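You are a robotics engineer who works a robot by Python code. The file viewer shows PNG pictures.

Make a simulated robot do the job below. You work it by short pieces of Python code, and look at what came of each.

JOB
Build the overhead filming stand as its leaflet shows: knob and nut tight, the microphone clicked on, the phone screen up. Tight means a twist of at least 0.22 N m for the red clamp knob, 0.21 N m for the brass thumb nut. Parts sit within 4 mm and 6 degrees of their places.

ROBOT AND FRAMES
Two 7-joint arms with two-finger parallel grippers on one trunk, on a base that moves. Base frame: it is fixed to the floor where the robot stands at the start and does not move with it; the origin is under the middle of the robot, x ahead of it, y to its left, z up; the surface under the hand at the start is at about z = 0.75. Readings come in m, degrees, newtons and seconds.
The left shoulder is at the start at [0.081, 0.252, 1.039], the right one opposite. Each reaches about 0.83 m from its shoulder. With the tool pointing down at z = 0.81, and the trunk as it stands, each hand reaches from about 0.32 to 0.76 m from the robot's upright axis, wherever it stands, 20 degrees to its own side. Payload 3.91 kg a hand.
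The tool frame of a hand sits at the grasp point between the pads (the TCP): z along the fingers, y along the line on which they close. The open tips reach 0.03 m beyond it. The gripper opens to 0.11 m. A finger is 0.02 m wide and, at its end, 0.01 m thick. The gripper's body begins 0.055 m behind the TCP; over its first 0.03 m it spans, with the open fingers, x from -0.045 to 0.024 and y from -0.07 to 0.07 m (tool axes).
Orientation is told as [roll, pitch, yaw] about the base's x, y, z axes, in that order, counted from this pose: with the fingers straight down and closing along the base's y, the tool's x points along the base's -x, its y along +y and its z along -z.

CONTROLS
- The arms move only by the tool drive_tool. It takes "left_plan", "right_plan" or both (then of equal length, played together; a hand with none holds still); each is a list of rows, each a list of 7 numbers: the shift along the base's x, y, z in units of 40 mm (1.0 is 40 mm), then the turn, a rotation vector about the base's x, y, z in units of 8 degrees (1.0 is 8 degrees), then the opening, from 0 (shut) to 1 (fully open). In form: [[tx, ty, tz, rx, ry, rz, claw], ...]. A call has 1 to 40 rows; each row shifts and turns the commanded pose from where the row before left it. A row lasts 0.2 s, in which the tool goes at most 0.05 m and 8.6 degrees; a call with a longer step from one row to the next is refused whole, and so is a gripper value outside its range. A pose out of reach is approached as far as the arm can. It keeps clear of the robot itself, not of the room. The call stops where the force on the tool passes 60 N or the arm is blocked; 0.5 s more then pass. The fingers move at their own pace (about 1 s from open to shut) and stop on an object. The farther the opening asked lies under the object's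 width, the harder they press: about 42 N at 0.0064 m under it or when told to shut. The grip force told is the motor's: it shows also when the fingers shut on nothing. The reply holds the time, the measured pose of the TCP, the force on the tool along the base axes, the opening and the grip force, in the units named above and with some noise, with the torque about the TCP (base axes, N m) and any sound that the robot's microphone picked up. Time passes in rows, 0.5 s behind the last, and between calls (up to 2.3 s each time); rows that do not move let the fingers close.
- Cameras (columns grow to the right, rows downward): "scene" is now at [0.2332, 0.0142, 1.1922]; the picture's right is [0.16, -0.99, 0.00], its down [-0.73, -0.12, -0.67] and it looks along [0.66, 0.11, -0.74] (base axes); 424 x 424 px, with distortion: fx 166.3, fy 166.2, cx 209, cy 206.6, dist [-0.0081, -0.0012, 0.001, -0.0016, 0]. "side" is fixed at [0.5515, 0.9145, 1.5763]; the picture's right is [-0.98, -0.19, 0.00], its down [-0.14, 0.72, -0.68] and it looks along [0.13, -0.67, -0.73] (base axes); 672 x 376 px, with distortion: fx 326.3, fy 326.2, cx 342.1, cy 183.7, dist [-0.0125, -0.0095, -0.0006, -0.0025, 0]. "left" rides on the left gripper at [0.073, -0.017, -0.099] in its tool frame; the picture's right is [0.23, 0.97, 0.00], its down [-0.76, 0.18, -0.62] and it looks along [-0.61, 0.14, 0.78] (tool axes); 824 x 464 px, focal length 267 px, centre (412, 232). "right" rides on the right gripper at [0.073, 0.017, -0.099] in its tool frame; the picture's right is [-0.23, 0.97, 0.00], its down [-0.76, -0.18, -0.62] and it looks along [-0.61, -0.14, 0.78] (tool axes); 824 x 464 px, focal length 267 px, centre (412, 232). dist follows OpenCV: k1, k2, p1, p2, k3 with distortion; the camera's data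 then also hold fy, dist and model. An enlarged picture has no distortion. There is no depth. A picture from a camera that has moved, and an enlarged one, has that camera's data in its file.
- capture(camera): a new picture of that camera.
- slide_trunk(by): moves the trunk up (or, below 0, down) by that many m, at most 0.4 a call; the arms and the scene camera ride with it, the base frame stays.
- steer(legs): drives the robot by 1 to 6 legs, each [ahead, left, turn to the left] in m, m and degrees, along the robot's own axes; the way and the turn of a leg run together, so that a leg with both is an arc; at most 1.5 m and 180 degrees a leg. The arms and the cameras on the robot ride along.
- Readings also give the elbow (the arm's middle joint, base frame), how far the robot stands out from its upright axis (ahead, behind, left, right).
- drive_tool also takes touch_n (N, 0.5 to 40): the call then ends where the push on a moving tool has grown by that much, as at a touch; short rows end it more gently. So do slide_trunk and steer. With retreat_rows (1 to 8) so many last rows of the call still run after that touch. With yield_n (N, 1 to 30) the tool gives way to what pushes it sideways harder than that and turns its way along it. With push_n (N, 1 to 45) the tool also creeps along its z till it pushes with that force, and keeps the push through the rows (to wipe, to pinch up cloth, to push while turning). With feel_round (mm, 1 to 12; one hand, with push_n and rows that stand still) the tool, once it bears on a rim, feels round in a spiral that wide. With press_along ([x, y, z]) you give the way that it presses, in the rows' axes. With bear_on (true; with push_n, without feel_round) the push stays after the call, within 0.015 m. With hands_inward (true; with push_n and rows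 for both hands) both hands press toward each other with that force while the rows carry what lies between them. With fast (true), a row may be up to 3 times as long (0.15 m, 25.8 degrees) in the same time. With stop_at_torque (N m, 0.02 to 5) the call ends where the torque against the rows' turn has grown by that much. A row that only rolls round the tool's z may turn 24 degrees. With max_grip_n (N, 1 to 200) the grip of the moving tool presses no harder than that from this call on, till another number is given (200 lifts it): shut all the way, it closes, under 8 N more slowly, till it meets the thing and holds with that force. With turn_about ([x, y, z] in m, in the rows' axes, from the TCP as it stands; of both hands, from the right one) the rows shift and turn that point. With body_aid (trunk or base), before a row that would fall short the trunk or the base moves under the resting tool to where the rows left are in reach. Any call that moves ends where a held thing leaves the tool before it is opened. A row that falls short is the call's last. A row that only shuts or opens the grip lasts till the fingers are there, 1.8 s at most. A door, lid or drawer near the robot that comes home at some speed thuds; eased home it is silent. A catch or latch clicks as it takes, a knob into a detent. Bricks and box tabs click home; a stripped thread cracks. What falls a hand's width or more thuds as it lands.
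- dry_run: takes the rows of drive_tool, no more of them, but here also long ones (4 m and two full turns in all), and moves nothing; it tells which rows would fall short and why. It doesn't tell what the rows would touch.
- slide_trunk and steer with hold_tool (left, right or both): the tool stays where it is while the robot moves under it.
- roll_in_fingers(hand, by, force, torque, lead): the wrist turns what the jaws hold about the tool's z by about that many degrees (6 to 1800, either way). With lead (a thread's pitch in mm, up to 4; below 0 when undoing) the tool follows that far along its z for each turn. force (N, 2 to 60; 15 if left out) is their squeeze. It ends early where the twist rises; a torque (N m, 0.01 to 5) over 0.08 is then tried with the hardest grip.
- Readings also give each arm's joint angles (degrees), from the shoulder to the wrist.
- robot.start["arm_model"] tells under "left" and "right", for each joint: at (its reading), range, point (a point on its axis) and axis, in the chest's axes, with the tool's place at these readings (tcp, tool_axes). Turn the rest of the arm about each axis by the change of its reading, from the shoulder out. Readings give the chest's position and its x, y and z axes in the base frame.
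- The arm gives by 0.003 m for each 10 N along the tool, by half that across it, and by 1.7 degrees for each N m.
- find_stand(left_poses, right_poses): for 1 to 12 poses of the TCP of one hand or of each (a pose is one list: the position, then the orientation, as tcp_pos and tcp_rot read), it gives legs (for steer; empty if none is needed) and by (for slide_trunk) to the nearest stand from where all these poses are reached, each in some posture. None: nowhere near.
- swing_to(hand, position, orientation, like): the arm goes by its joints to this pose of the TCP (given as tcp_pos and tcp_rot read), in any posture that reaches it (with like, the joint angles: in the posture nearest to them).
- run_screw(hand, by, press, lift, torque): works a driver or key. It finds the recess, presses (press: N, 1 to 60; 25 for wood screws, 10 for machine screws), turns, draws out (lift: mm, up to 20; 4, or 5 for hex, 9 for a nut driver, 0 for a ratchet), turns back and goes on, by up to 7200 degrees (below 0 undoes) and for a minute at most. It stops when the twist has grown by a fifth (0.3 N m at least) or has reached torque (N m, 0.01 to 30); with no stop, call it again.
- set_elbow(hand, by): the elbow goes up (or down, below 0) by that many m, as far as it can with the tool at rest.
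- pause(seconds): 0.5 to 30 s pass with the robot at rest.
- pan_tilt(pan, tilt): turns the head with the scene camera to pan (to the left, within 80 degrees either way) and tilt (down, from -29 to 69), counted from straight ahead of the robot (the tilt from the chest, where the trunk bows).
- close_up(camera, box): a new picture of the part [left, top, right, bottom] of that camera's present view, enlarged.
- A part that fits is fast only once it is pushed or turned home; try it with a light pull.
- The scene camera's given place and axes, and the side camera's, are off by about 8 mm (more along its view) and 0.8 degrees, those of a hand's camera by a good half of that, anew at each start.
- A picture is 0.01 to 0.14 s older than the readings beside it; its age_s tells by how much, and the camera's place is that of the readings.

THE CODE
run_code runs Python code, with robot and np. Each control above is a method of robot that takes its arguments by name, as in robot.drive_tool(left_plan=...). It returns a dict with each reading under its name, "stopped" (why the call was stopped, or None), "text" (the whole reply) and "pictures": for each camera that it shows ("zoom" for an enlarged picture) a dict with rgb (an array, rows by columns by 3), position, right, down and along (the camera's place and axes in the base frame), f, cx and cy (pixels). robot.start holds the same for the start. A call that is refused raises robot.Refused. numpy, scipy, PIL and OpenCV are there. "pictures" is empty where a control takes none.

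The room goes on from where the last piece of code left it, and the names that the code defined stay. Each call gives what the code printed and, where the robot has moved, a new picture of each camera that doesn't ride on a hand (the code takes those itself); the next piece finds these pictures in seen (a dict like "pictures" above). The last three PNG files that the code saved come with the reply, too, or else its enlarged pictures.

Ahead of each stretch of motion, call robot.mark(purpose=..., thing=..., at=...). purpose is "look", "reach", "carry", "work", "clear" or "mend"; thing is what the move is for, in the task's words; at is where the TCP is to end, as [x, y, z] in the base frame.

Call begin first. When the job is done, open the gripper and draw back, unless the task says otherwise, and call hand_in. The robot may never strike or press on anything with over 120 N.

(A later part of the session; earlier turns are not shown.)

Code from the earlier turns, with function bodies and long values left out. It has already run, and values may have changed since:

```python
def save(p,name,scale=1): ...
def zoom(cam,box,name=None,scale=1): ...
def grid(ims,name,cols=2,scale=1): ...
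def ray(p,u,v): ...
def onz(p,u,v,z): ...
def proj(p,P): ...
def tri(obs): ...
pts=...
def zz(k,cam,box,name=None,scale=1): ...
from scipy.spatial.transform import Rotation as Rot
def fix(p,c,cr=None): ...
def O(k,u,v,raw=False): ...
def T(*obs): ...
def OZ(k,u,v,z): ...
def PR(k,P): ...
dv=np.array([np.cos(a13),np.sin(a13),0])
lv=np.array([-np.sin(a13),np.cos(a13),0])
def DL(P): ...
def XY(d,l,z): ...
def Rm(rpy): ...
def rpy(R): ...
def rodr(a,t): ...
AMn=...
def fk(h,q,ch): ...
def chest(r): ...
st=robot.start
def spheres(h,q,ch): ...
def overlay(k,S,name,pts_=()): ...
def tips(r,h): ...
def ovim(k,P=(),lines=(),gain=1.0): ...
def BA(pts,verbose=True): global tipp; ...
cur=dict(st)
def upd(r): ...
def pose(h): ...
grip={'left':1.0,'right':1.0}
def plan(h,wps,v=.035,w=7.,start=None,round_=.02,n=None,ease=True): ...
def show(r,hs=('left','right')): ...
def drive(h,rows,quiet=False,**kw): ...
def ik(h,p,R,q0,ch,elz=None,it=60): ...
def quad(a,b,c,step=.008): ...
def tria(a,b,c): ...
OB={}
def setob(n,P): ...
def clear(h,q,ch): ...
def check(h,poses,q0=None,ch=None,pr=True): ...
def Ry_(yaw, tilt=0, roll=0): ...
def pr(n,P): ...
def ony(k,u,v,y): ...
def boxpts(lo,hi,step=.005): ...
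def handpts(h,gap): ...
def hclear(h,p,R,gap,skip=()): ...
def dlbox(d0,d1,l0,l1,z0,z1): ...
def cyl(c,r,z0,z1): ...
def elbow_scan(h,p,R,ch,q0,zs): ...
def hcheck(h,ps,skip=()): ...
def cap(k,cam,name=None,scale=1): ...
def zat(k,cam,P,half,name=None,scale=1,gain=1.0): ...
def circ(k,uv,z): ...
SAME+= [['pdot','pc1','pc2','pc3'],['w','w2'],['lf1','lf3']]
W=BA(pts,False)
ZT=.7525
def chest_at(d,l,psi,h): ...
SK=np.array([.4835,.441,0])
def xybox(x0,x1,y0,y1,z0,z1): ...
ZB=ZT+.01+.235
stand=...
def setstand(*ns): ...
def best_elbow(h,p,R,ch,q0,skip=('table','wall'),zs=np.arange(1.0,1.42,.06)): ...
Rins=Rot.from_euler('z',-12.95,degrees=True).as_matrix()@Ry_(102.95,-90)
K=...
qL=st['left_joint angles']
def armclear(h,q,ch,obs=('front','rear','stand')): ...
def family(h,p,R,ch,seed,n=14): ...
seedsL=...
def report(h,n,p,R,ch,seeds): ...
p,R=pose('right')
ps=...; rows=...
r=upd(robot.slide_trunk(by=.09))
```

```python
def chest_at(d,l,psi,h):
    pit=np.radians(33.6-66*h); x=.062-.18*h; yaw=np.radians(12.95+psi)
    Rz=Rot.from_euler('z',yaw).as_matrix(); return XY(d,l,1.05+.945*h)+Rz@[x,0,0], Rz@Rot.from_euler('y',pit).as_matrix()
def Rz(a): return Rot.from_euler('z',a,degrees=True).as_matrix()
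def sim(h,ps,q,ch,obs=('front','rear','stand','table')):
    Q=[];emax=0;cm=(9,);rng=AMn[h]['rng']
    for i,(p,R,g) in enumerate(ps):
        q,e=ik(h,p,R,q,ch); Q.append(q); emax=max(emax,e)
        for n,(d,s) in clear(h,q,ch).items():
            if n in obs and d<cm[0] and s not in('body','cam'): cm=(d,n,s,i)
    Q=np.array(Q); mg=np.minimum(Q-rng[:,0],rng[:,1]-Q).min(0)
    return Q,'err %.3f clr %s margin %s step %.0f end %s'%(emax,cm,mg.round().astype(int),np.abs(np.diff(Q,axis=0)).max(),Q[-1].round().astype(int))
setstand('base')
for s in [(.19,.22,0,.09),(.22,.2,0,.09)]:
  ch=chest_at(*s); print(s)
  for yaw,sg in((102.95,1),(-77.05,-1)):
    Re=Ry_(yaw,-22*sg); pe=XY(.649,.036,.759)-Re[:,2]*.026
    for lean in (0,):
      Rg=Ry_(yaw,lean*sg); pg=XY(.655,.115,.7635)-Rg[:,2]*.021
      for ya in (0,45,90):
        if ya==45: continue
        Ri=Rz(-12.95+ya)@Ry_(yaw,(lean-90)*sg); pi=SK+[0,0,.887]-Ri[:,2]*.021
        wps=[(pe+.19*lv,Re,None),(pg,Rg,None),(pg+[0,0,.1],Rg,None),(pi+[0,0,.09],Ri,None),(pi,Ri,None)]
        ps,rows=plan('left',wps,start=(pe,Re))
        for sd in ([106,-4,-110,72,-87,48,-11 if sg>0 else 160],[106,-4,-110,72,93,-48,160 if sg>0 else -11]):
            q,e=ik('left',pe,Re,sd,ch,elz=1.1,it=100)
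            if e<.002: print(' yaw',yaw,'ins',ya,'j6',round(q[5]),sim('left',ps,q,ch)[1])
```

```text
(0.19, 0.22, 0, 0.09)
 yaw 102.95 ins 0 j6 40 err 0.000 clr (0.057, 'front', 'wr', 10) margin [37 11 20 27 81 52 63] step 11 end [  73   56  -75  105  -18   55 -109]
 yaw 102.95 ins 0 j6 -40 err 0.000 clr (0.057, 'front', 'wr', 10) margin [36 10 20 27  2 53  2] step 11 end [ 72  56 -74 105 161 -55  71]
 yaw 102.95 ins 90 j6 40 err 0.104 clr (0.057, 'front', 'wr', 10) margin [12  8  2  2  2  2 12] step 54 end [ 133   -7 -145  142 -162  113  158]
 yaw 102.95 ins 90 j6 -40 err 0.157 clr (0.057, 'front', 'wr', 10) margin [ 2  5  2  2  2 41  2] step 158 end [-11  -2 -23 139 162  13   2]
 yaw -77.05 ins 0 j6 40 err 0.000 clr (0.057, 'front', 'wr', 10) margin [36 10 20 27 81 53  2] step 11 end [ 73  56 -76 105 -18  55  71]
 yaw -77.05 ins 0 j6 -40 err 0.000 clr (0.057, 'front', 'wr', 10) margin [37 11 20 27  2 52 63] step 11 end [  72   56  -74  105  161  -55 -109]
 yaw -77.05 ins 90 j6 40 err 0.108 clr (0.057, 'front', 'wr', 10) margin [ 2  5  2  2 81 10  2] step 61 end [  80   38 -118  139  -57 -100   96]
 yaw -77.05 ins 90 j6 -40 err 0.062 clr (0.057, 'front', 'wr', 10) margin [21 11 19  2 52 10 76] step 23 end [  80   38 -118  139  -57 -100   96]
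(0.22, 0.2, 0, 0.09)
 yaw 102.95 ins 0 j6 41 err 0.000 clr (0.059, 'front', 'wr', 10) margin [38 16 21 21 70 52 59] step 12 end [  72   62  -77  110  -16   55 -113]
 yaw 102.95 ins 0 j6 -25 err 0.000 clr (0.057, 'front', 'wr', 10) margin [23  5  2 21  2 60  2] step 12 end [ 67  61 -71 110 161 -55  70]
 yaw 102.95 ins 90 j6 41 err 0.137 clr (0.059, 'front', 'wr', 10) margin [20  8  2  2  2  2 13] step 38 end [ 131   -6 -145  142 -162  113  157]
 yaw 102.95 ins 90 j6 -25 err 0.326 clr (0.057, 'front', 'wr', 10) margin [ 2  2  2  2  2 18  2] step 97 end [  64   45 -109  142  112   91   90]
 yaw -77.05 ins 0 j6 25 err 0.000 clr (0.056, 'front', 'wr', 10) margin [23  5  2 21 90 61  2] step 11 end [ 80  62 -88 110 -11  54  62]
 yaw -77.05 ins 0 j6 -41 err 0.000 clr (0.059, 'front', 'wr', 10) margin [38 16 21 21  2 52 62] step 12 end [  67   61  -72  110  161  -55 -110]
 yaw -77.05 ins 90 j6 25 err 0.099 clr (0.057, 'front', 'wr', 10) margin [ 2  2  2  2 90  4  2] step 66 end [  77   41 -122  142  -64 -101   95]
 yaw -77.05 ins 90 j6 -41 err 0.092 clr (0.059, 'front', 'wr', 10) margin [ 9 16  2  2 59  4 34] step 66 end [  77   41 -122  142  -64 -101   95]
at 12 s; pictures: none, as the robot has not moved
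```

```python
def leg_to(d,l,psi):
    x,y,hd=cur['robot x, y, heading']; T_=XY(d,l,0)[:2]-[x,y]; th=np.radians(12.95+psi-hd); a=np.radians(hd)
    b=np.array([[np.cos(a),np.sin(a)],[-np.sin(a),np.cos(a)]])@T_
    V=np.eye(2) if abs(th)<1e-4 else np.array([[np.sin(th),-(1-np.cos(th))],[1-np.cos(th),np.sin(th)]])/th
    v=np.linalg.solve(V,b); return [float(v[0]),float(v[1]),float(np.degrees(th))]
def where():
    x,y,hd=cur['robot x, y, heading']; print('robot DL',DL(np.array([x,y,0]))[:2],'psi',hd-12.95,'chest',cur['chest position'],cur['trunk travel left (down, up)'])
lg=leg_to(.19,.22,0); print(lg)
robot.mark(purpose='reach',thing='post',at=list(map(float,XY(.649,.046,.783))))
r=upd(robot.steer(legs=[lg])); show(r); where()
r=upd(robot.pan_tilt(pan=10,tilt=30)); print(r['head pan, tilt'])
c=robot.capture(camera='scene')['pictures']['scene']; print(c['position'],c['along'])
```

```text
[0.16303327808613285, 0.23825878163814745, 12.549999999999999]
stopped: None
left [0.4596 0.6161 1.17  ] [ 0.   0.1 12.7] [-0.1  0.5  0.2] [ 0.01 -0.01  0.  ] 0.11 0.1 [ 13.2 135.8  36.6 112.8 136.3 -85.3  41.9] [0.1823 0.7488 1.3648] DL [0.586  0.4974 1.17  ]
right [ 0.5852 -0.0702  1.1468] [  0.1  15.  -46.3] [ 0.9 -0.2 -3.3] [ 0.01 -0.04  0.02] 0.053 42.2 [ 158.6   78.1 -100.3  105.3  -56.4  115.2  -83.3] [ 0.3985 -0.2709  1.1868] DL [ 0.5546 -0.1996  1.1468]
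robot DL [0.1895 0.222 ] psi -0.5499999999999989 chest [0.1838, 0.2654, 1.1373] [-0.391, 0.124]
[10.1, 30.1]
[0.3478 0.323  1.3165] [ 0.7982  0.3344 -0.501 ]
at 16 s; pictures: scene, side
```

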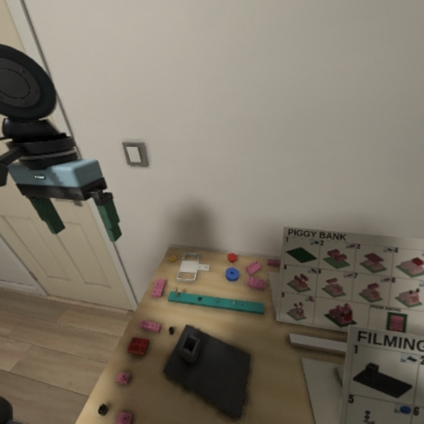

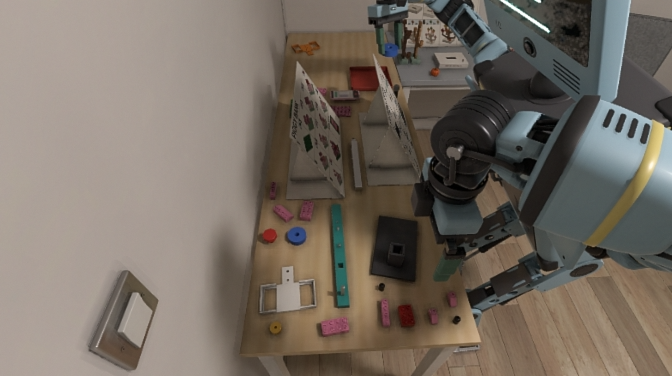

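```python
zat('C2s','scene',np.array([.484,.40,.78]),.115,'a.png',2.5,1.6)
zat('C2p','scene',XY(.66,.04,.77),.12,'b.png',2.5,1.2)
zat('C2a','scene',XY(.80,.32,.77),.16,'c.png',2.5,1.0)
for k,ns in (('C2s',['A','B','C','D','so1','so2','so4']),('C2p',['p1','p2','lf1','lf2','ae1','ae2','fTL']),('C2a',['pin_s','stud','micpin','tall','h1','h3','ch1','ch2','w','knob'])):
    print(k,{n:PR(k,W[n]).round() for n in ns})
```

```text
C2s {'A': array([ 952., 1240.]), 'B': array([ 51., 673.]), 'C': array([317., 114.]), 'D': array([1072.,  482.]), 'so1': array([390., 490.]), 'so2': array([241., 408.]), 'so4': array([473., 289.])}
C2p {'p1': array([495., 609.]), 'p2': array([473., 503.]), 'lf1': array([614., 802.]), 'lf2': array([298., 342.]), 'ae1': array([152., 232.]), 'ae2': array([137., 124.]), 'fTL': array([1208.,  389.])}
C2a {'pin_s': array([983., 844.]), 'stud': array([886., 818.]), 'micpin': array([667., 793.]), 'tall': array([141., 652.]), 'h1': array([467., 817.]), 'h3': array([428., 758.]), 'ch1': array([524., 385.]), 'ch2': array([447., 380.]), 'w': array([856., 456.]), 'knob': array([855., 253.])}
at 16 s; pictures: a.png, b.png, c.png
```

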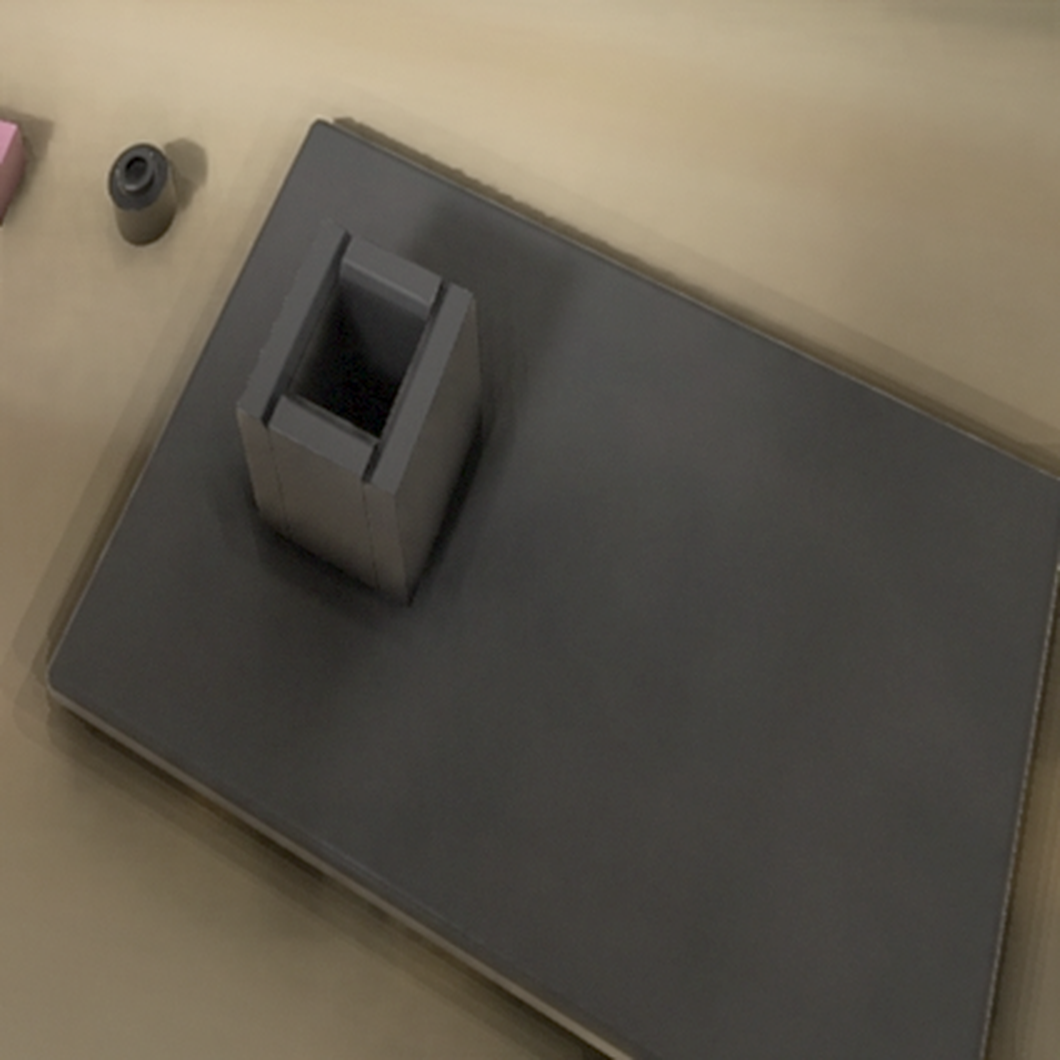

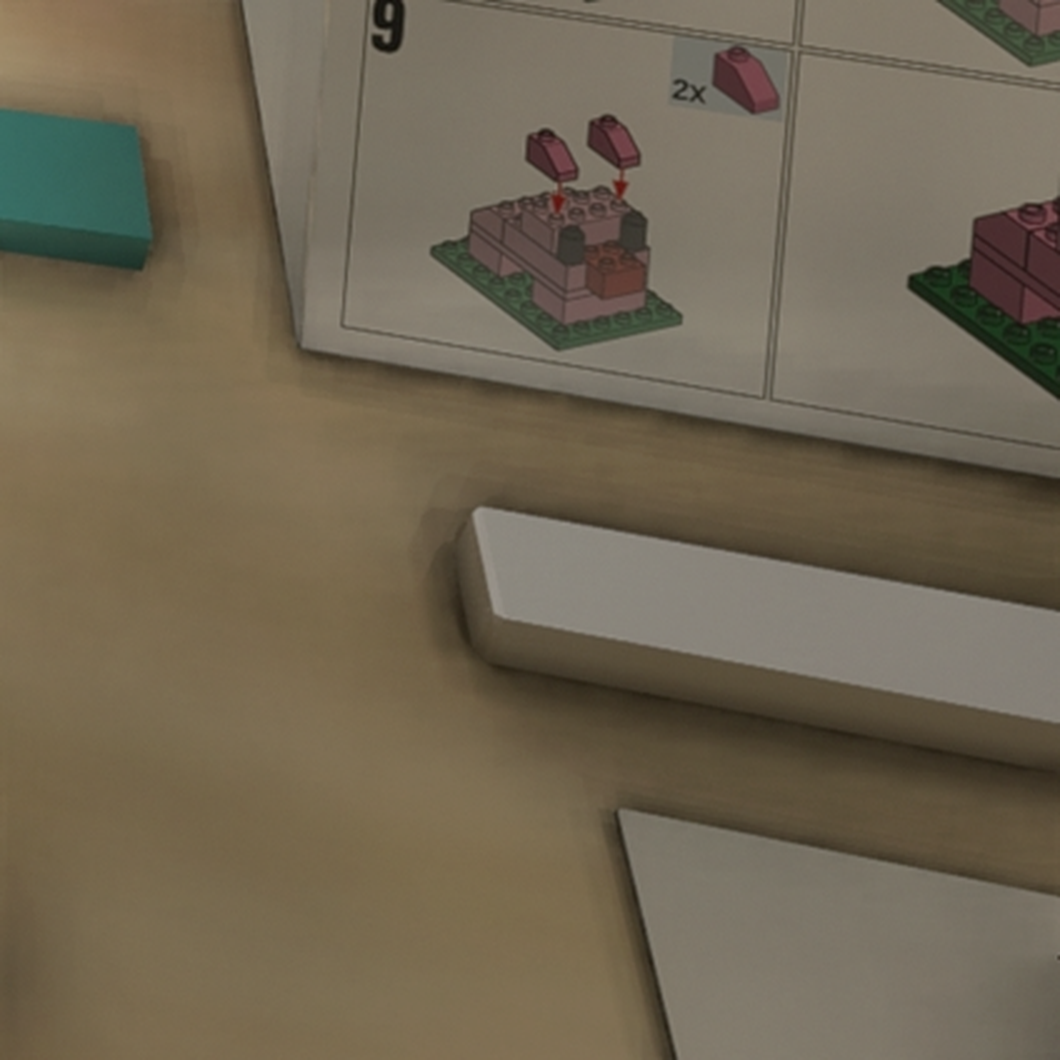

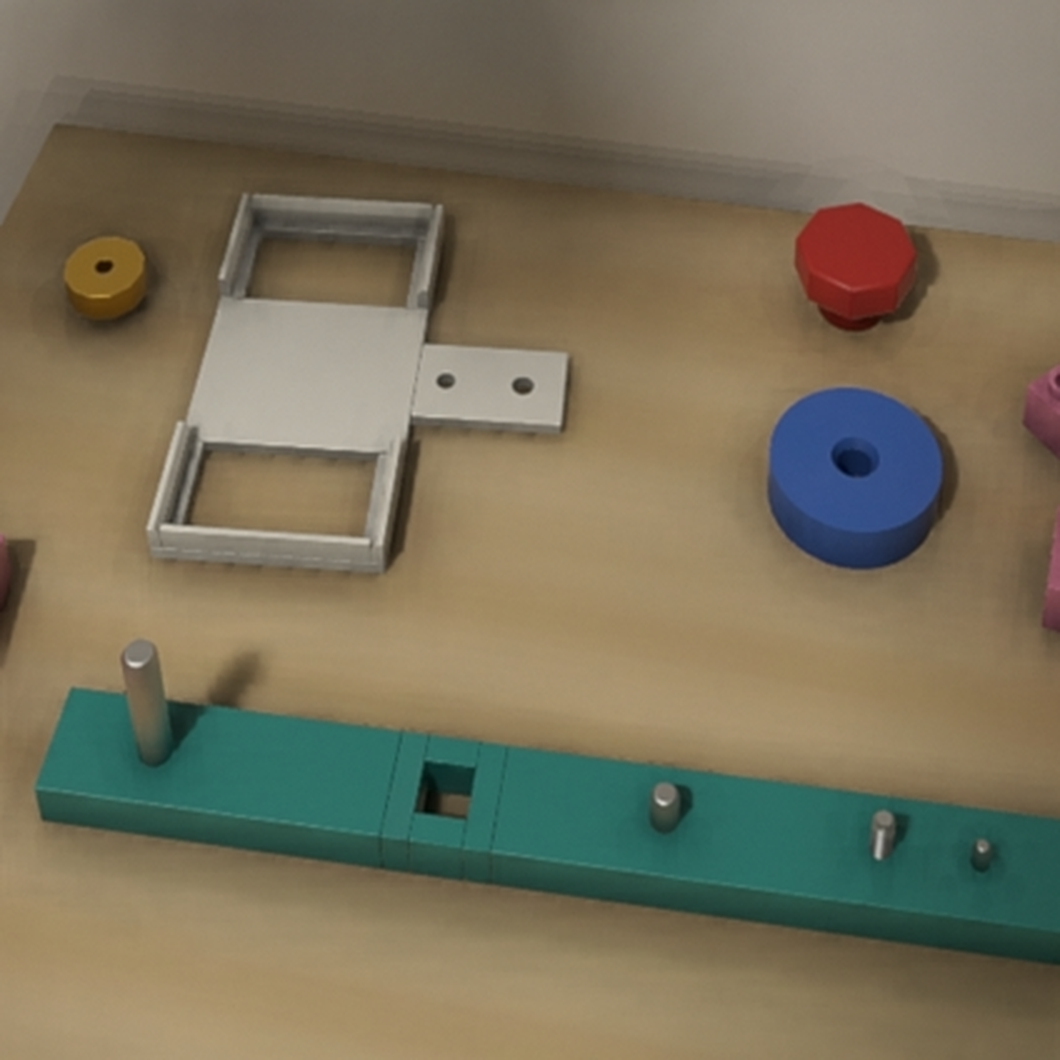

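```python
def add(k,**o):
    for n,(u,v) in o.items(): pts.setdefault(n,[]).append((k,u,v))
add('C2s',B=(46,680),C=(316,117),so1=(396,489),so2=(237,409),so4=(474,292),so3=(333,221))
add('S_base',so3=(686,435))
add('C2p',p1=(496,616),p2=(473,506),lf1=(618,810),lf2=(300,348),ae1=(152,237),ae2=(136,126))
add('C2a',pin_s=(983,845),stud=(883,819),micpin=(665,793),tall=(140,654),h1=(467,820),h2=(416,814),h3=(425,761),h4=(476,766),ch1=(523,385),ch2=(446,380),w=(855,457),knob=(855,249),tab1=(562,428),tab2=(568,353),nut=(104,266))
add('S_far',nut=(587,649))
pts['knob']=[o for o in pts['knob'] if o[0]!='R_full']
pts['w2'].append(('R2w',627,364)); KZ={'lf1':.754,'lf3':.754,'w2':.7705}
SAME+=[['so1','so2','so3','so4']]
W=BA(pts,False)
for n in ('A','B','C','D','so1','so2','so3','so4','p1','p2','pin_s','stud','micpin','tall','h1','h2','h3','h4','ch1','ch2','w','knob','nut'): print(n,W[n],DL(W[n])[:2],max(T(*pts[n])[1]))
SK=(W['so1']+W['so2']+W['so3']+W['so4'])/4; print(SK)
ch=chest(cur); q0=np.array(cur['left_joint angles'])
Re=Ry_(102.95,-22)
for tgt in (XY(.63,.27,1.05),XY(.62,.35,1.08),XY(.64,.2,1.0)):
  for elz in (1.15,1.25):
    q1,e=ik('left',tgt,Re,[106,-4,-110,72,-87,48,-11],ch,elz=elz,it=100)
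    L=[fk('left',q0+(q1-q0)*t,ch) for t in np.linspace(0,1,11)]
    print(DL(tgt),q1.round(),e); print(np.array([DL(x[0]) for x in L]).round(2).T)
```

```text
cost 69.3437612741024 367 tip [-0.313   1.0294 -0.4537]
L [ 7.644  -1.4918  7.1288] [ 0.1289 -0.2534 -0.0503]
R [ 0.9974 -2.7545 -5.6375] [0.0986 0.2787 0.4285]
S [-0.301   1.5642 -0.0266] [-0.3757  0.4932 -0.0563]
C [ -4.7924  -4.0267 -24.262 ] [ 0.1629 -0.2237  0.2913]
A [0.4256 0.2911 0.762 ] [0.48   0.1883] 0.0014
B [0.425  0.4892 0.7626] [0.5238 0.3815] 0.0006
C [0.5434 0.4899 0.7622] [0.6394 0.3557] 0.0002
D [0.5434 0.2909 0.7618] [0.5948 0.1617] 0.0013
so1 [0.4652 0.4227 0.8244] [0.5481 0.3077] 0.0012
so2 [0.465  0.4592 0.8232] [0.5561 0.3434] 0.0005
so3 [0.5036 0.4582 0.8225] [0.5935 0.3337] 0.0
so4 [0.5031 0.4225 0.8234] [0.5849 0.299 ] 0.0008
p1 [0.6112 0.1927 0.7735] [0.6388 0.0508] 0.0003
p2 [0.6319 0.1973 0.7736] [0.66   0.0507] 0.0002
pin_s [0.6657 0.345  0.7732] [0.7261 0.1871] 0.0004
stud [0.6589 0.3701 0.7794] [0.7251 0.213 ] 0.0006
micpin [0.6442 0.426  0.7776] [0.7233 0.2708] 0.0004
tall [0.6081 0.5635 0.8092] [0.7189 0.4129] 0.0003
h1 [0.6236 0.4755 0.7662] [0.7143 0.3236] 0.0006
h2 [0.6201 0.489  0.7658] [0.7139 0.3376] 0.0005
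h3 [0.6343 0.4928 0.7659] [0.7286 0.3381] 0.0009
h4 [0.6377 0.4792 0.7662] [0.7289 0.3241] 0.0005
ch1 [0.7693 0.5227 0.7554] [0.8669 0.337 ] 0.0005
ch2 [0.7613 0.5474 0.7553] [0.8646 0.3629] 0.0006
w [0.7734 0.4099 0.7692] [0.8456 0.2262] 0.0002
knob [0.8471 0.4319 0.7795] [0.9223 0.2311] 0.0002
nut [0.7515 0.6749 0.7668] [0.8837 0.4893] 0.0
[0.4842 0.4407 0.8234]
[0.63 0.27 1.05] [121.  34. -76. 112. -78.  82.  -9.] 1.5843341476081195e-08
[[0.59 0.66 0.7  0.73 0.74 0.74 0.73 0.69 0.64 0.62 0.63]
 [0.5  0.58 0.66 0.7  0.69 0.63 0.53 0.42 0.32 0.27 0.27]
 [1.17 1.19 1.23 1.25 1.27 1.28 1.27 1.24 1.18 1.1  1.05]]
[0.63 0.27 1.05] [ 144.   34. -103.  112.  -63.   62.  -17.] 5.4401834057890804e-08
[[0.59 0.65 0.69 0.72 0.74 0.76 0.76 0.72 0.66 0.62 0.63]
 [0.5  0.59 0.68 0.72 0.71 0.64 0.53 0.4  0.29 0.25 0.27]
 [1.17 1.19 1.21 1.22 1.23 1.25 1.26 1.25 1.2  1.12 1.05]]
[0.62 0.35 1.08] [121.  46. -70. 117. -71.  88. -16.] 2.390803468248913e-08
[[0.59 0.66 0.7  0.72 0.72 0.71 0.69 0.65 0.62 0.6  0.62]
 [0.5  0.57 0.64 0.68 0.67 0.62 0.54 0.45 0.38 0.34 0.35]
 [1.17 1.2  1.24 1.28 1.31 1.32 1.31 1.27 1.2  1.13 1.08]]
[0.62 0.35 1.08] [ 149.   47. -104.  117.  -58.   69.  -25.] 2.9399364267313832e-08
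[[0.59 0.65 0.68 0.71 0.72 0.73 0.72 0.69 0.64 0.61 0.62]
 [0.5  0.59 0.67 0.71 0.7  0.65 0.55 0.44 0.35 0.32 0.35]
 [1.17 1.2  1.22 1.25 1.27 1.28 1.29 1.27 1.22 1.14 1.08]]
[0.64 0.2  1.  ] [121.  23. -86. 106. -83.  73.  -7.] 3.4971842305063356e-08
[[0.59 0.66 0.7  0.74 0.76 0.78 0.78 0.74 0.68 0.64 0.64]
 [0.5  0.59 0.68 0.72 0.71 0.64 0.52 0.38 0.27 0.21 0.2 ]
 [1.17 1.19 1.21 1.22 1.22 1.22 1.22 1.2  1.14 1.06 1.  ]]
[0.64 0.2  1.  ] [ 142.   20. -110.  106.  -65.   53.  -13.] 2.0624352257654055e-08
[[0.59 0.65 0.69 0.72 0.77 0.8  0.81 0.76 0.69 0.64 0.64]
 [0.5  0.6  0.69 0.73 0.72 0.63 0.5  0.35 0.23 0.17 0.2 ]
 [1.17 1.18 1.19 1.18 1.18 1.19 1.2  1.2  1.16 1.08 1.  ]]
at 16 s; pictures: none, as the robot has not moved
```

```python
tgt=XY(.635,.26,1.04)
q1,e=ik('left',tgt,Re,[106,-4,-110,72,-87,48,-11],ch,elz=1.2,it=100); print(q1)
robot.mark(purpose='reach',thing='post',at=list(map(float,XY(.649,.046,.783))))
try:
    r=upd(robot.swing_to(hand='left',position=list(map(float,tgt)),orientation=list(map(float,rpy(Re))),like=list(map(float,q1)))); show(r); where()
except robot.Refused as e: print('refused',e)
```

```text
[132.1553  33.0061 -91.3904 111.0213 -71.7268  70.1814 -12.3412]
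stopped: None
left [0.5603 0.3961 1.039 ] [ -0.2  22.  102.9] [-0.9  0.2  0.1] [-0.01 -0.03 -0.01] 0.11 0.0 [128.3  33.  -88.1 111.1 -74.2  72.4 -11.6] [0.3919 0.7357 1.1872] DL [0.6348 0.2605 1.039 ]
right [ 0.5856 -0.0687  1.1462] [  0.1  15.  -46.3] [ 0.  -1.  -4.1] [-0.03 -0.01 -0.03] 0.053 42.4 [ 157.3   78.3 -100.   105.7  -56.9  114.8  -83.4] [ 0.4011 -0.2712  1.187 ] DL [ 0.5553 -0.1982  1.1462]
robot DL [0.1898 0.2223] psi -0.5499999999999989 chest [0.1817, 0.2675, 1.1409] [-0.391, 0.124]
at 26 s; pictures: scene, side
```

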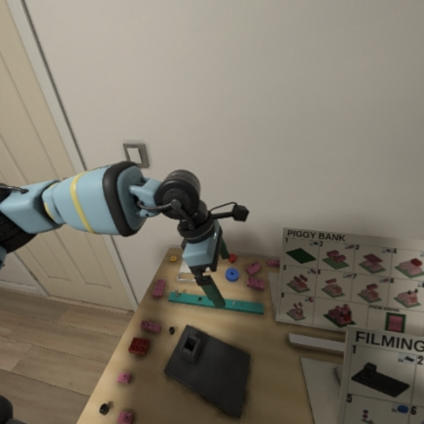

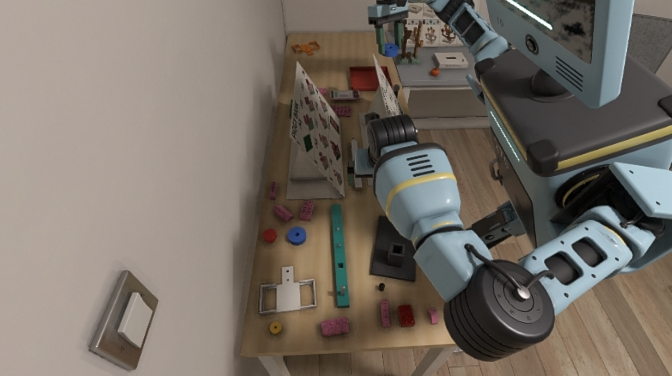

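```python
def go(h,wps,skip=(),minclr=.008,dry=False,quiet=False,kw={},**pk):
    ps,rows=plan(h,wps,**pk); Q,s=sim(h,ps,np.array(cur[h+'_joint angles']),chest(cur),obs=[n for n in('front','rear','stand','table','wall','mic')])
    print(len(rows),'rows',s); hcheck(h,ps,skip)
    if dry: return ps,rows
    err=float(s.split()[1]); clr=float(s.split('(')[1].split(',')[0])
    assert err<.003 and clr>minclr, 'not run'
    return drive(h,rows,quiet,**kw)
OB.pop('phone');OB.pop('tray')
tip=XY(.6494,.035,.7595); pe=tip-Re[:,2]*.0295
robot.mark(purpose='reach',thing='post',at=list(map(float,pe)))
r=go('left',[(pe-Re[:,2]*.06,Re,.38),(pe,Re,.36)],v=.03,round_=.03); print(pe)
cap('L3','left','a.png',1.5)
zat('L3p','left',XY(.6494,.02,.7736),.05,'b.png',1.5)
```

```text
13 rows err 0.000 clr (0.066, 'front', 'wr', 11) margin [ 42  16  43  33  69  44 161] step 5 end [ 104   -7 -104   71  -95   53  -11]
hand {'rear': (0.022, 12)}
stopped: None
left joints allow a turn about the tool's z of: [160.0, -180.0]
left [0.6219 0.1903 0.7876] [  0.4  22.  103.2] [ 0.4 -0.9 -0.9] [-0.01  0.03  0.02] 0.0399 0.0 [ 103.6   -6.5 -102.7   71.   -94.8   53.9  -11.4] [0.466  0.5204 1.0485] DL [0.6487 0.0461 0.7876]
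[0.6226 0.1904 0.7869]
at 29 s; pictures: scene, side, a.png, b.png
```

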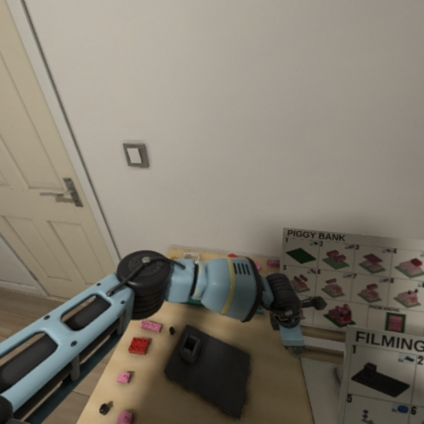

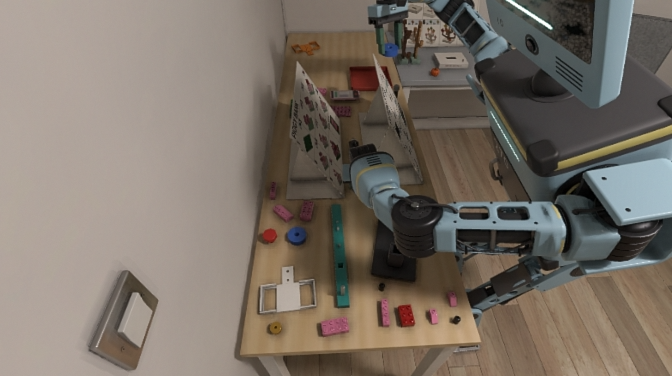

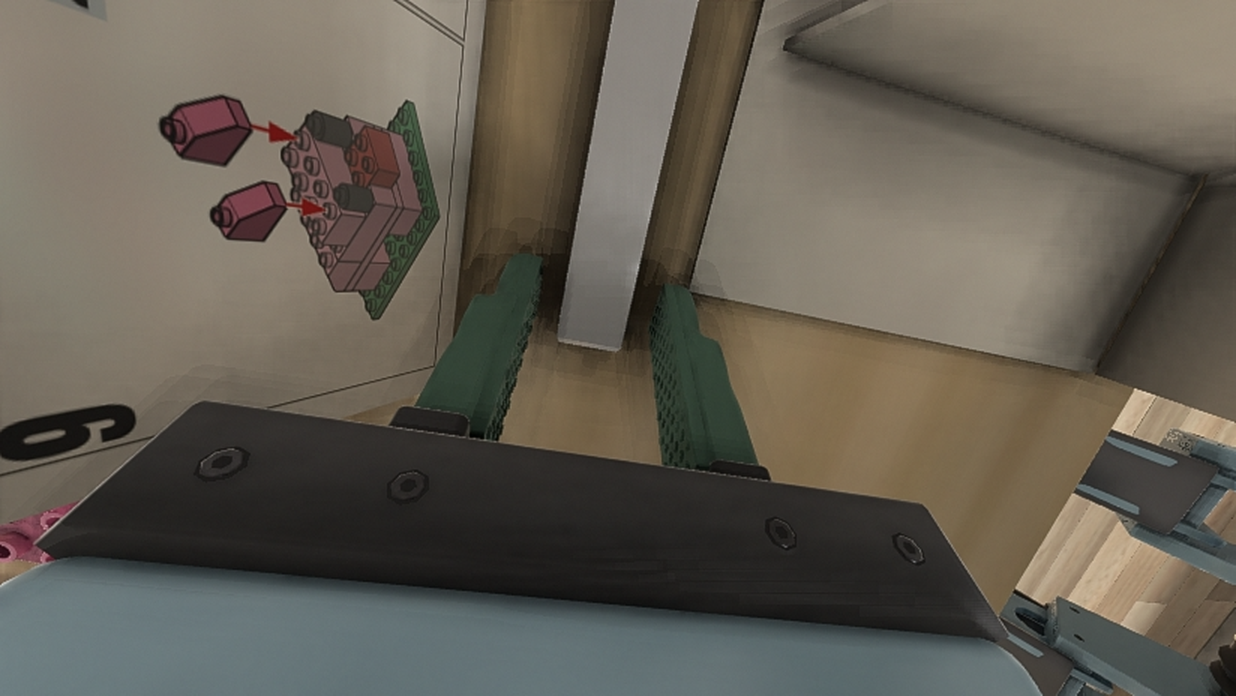

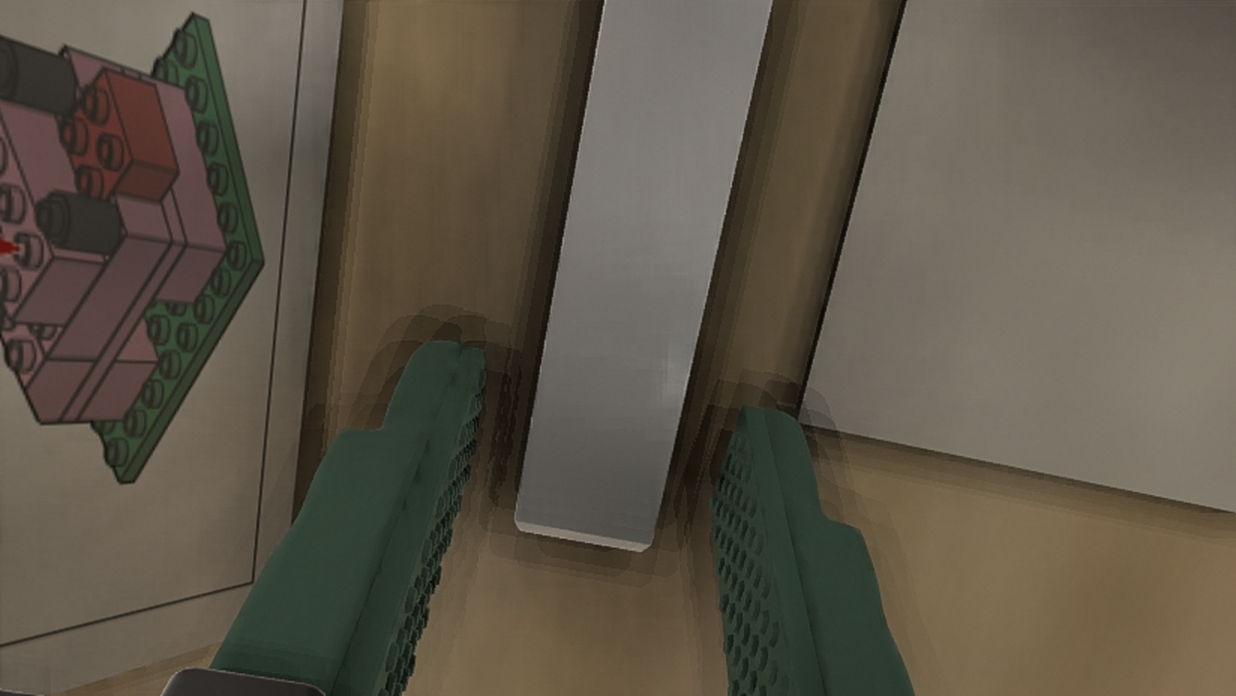

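```python
for uv in((515,520),(654,541),(520,530),(646,551),(603,2),(772,2)): pr('c',OZ('L3p',*uv,.7736))
robot.mark(purpose='work',thing='post',at=list(map(float,pe+.2*lv)))
r=drive('left',[[0,0,0,0,0,0,0.0]])
p,R=pose('left'); grip['left']=0
r=go('left',[(p+.2*lv+.006*dv+[0,0,.0005],R,0)],v=.025)
zat('C3p','scene',XY(.655,.13,.77),.15,'a.png',2.5,1.2)
zat('L4p','left',XY(.655,.22,.7736),.05,'b.png',1.5)
```

```text
c [0.6324 0.1945 0.7736] DL [0.6599 0.0478 0.7736]
c [0.6117 0.189  0.7736] DL [0.6385 0.0471 0.7736]
c [0.6311 0.1956 0.7736] DL [0.6589 0.0492 0.7736]
c [0.6121 0.191  0.7736] DL [0.6393 0.049  0.7736]
c [0.6487 0.1262 0.7736] DL [ 0.6605 -0.0224  0.7736]
c [0.629  0.1163 0.7736] DL [ 0.639  -0.0276  0.7736]
stopped: None
left joints allow a turn about the tool's z of: [160.0, -180.0]
left [0.625  0.1898 0.7882] [  0.4  22.  103.2] [ 0.3 -0.3 -0.4] [ 0.07 -0.03  0.05] 0.0214 41.8 [ 103.6   -6.5 -102.6   70.8  -94.8   53.8  -11.6] [0.466  0.5204 1.0485] DL [0.6516 0.0449 0.7882]
10 rows err 0.000 clr (0.074, 'front', 'wr', 0) margin [ 63  18  41  45  67  61 155] step 4 end [ 107   26 -106   99  -96   51  -17]
hand {'rear': (0.031, 0), 'stand': (0.012, 9)}
stopped: None
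left joints allow a turn about the tool's z of: [150.0, -190.0]
left [0.5849 0.3857 0.7889] [  0.4  21.8 103. ] [ 0.1 -0.4 -0.1] [0.18 0.02 0.02] 0.0212 42.0 [ 107.5   26.1 -106.5   99.1  -95.7   50.1  -16.8] [0.4146 0.7011 1.0705] DL [0.6565 0.2448 0.7889]
at 32 s; pictures: scene, side, a.png, b.png
```

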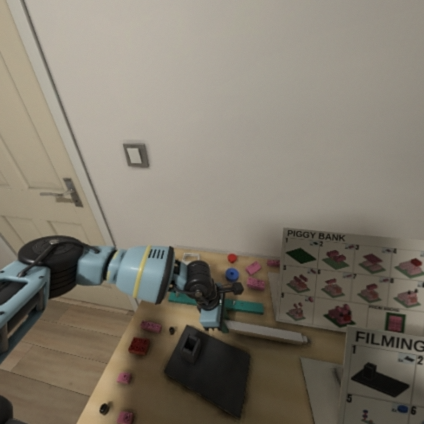

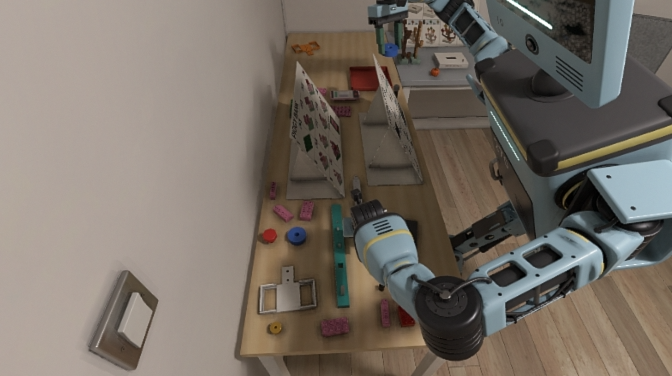

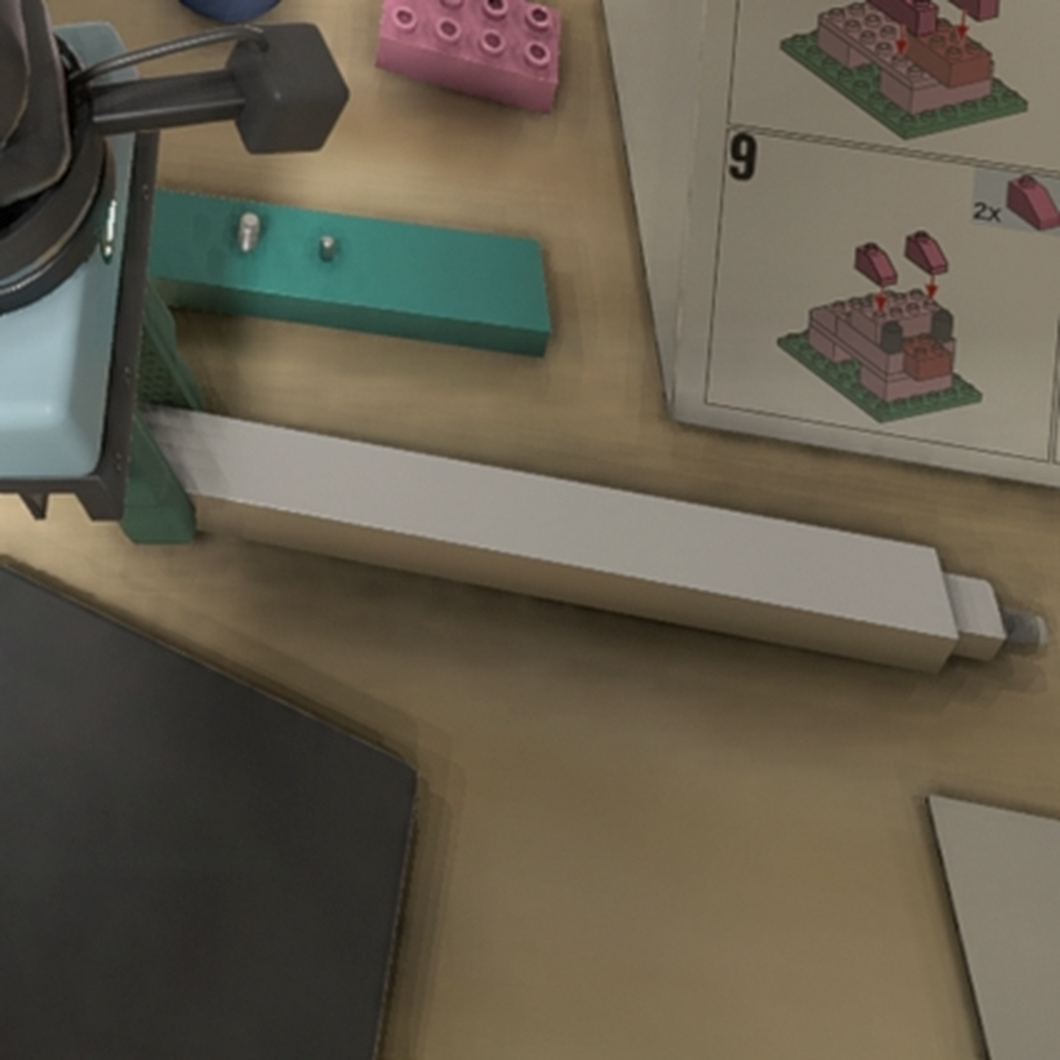

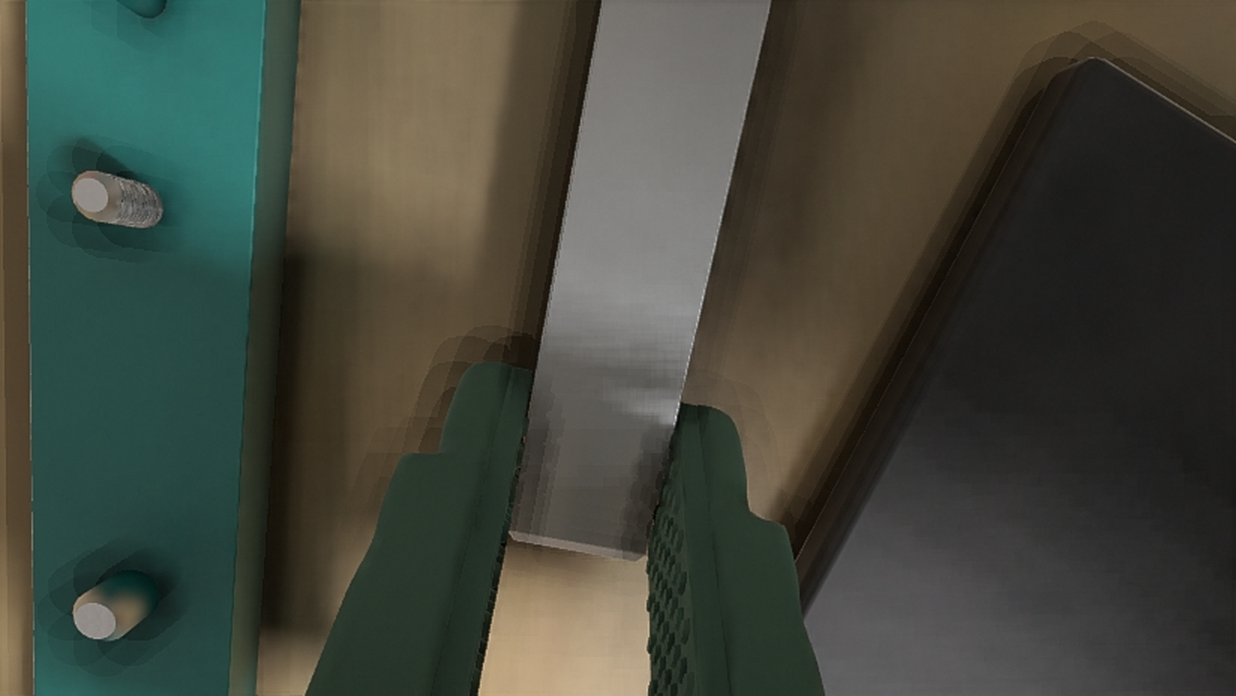

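```python
for uv,z in(((935,548),.774),((957,637),.774),((992,579),.770),((1005,637),.770),((1046,630),.763),((200,414),.774),((200,494),.774)): pr('c',OZ('C3p',*uv,z))
for uv in((511,532),(648,552),(515,541),(640,561),(602,2),(770,2)): pr('l',OZ('L4p',*uv,.774))
add('L4p',stud=(90,194),micpin=(94,621)); print(T(*pts['stud']),T(*pts['micpin']))
Rg=Ry_(102.95,0); pg=XY(.6558,.117,.7855)
ps,rows=go('left',[(XY(.6558,.2,.79),Ry_(102.95,-14),.33),(pg,Rg,.33)],dry=True)
```

```text
c [0.6455 0.1649 0.774 ] DL [0.666  0.0161 0.774 ]
c [0.6245 0.1606 0.774 ] DL [0.6446 0.0166 0.774 ]
c [0.6456 0.1494 0.77  ] DL [0.6626 0.0009 0.77  ]
c [0.6317 0.1472 0.77  ] DL [0.6486 0.0019 0.77  ]
c [0.6417 0.1343 0.763 ] DL [ 0.6555 -0.0129  0.763 ]
c [0.5985 0.3691 0.774 ] DL [0.666  0.2256 0.774 ]
c [0.5778 0.3629 0.774 ] DL [0.6444 0.2242 0.774 ]
l [0.5928 0.3924 0.774 ] DL [0.6657 0.2496 0.774 ]
l [0.5724 0.387  0.774 ] DL [0.6446 0.2489 0.774 ]
l [0.5917 0.3935 0.774 ] DL [0.6649 0.2509 0.774 ]
l [0.5729 0.3888 0.774 ] DL [0.6455 0.2505 0.774 ]
l [0.6094 0.3227 0.774 ] DL [0.6663 0.1779 0.774 ]
l [0.5899 0.313  0.774 ] DL [0.645  0.1728 0.774 ]
(array([0.6587, 0.3704, 0.7793]), [0.0006, 0.0006, 0.0004, 0.0009, 0.0003, 0.0017]) (array([0.6437, 0.4262, 0.7779]), [0.0004, 0.0003, 0.0007, 0.0006, 0.0005, 0.0018])
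6 rows err 0.000 clr (0.066, 'front', 'wr', 5) margin [ 60  15  38  46  68  44 157] step 8 end [ 110   -8 -109   71  -91   71  -10]
hand {'rear': (0.031, 5), 'stand': (0.018, 0)}
at 32 s; pictures: none, as the robot has not moved
```

```python
pg=XY(.6553,.122,.7852)
robot.mark(purpose='reach',thing='post',at=list(map(float,pg)))
grip['left']=.33
ps,rows=go('left',[(XY(.6555,.19,.789),Ry_(102.95,-12),.33),(pg,Rg,.33)],dry=True,v=.025)
r=drive('left',[[0,0,0,0,0,0,.33]]+rows); print(pg)
zat('L5p','left',XY(.655,.122,.7736),.05,'a.png',1.5)
zat('C4p','scene',XY(.655,.13,.77),.15,'b.png',2.5,1.2)
```

```text
7 rows err 0.000 clr (0.07, 'front', 'wr', 6) margin [ 60  16  38  46  68  45 157] step 6 end [ 110   -7 -109   72  -92   70   -9]
hand {'rear': (0.035, 6), 'stand': (0.016, 0)}
stopped: None
left joints allow a turn about the tool's z of: [160.0, -180.0]
left [0.6098 0.2658 0.7849] [  0.1   0.2 103.1] [0.7 0.5 0.2] [0.   0.   0.02] 0.0358 0.1 [ 109.3   -6.3 -108.4   72.6  -92.6   70.8   -8.9] [0.4729 0.5256 1.0787] DL [0.6539 0.1224 0.7849]
[0.6113 0.2658 0.7852]
at 34 s; pictures: scene, side, a.png, b.png
```

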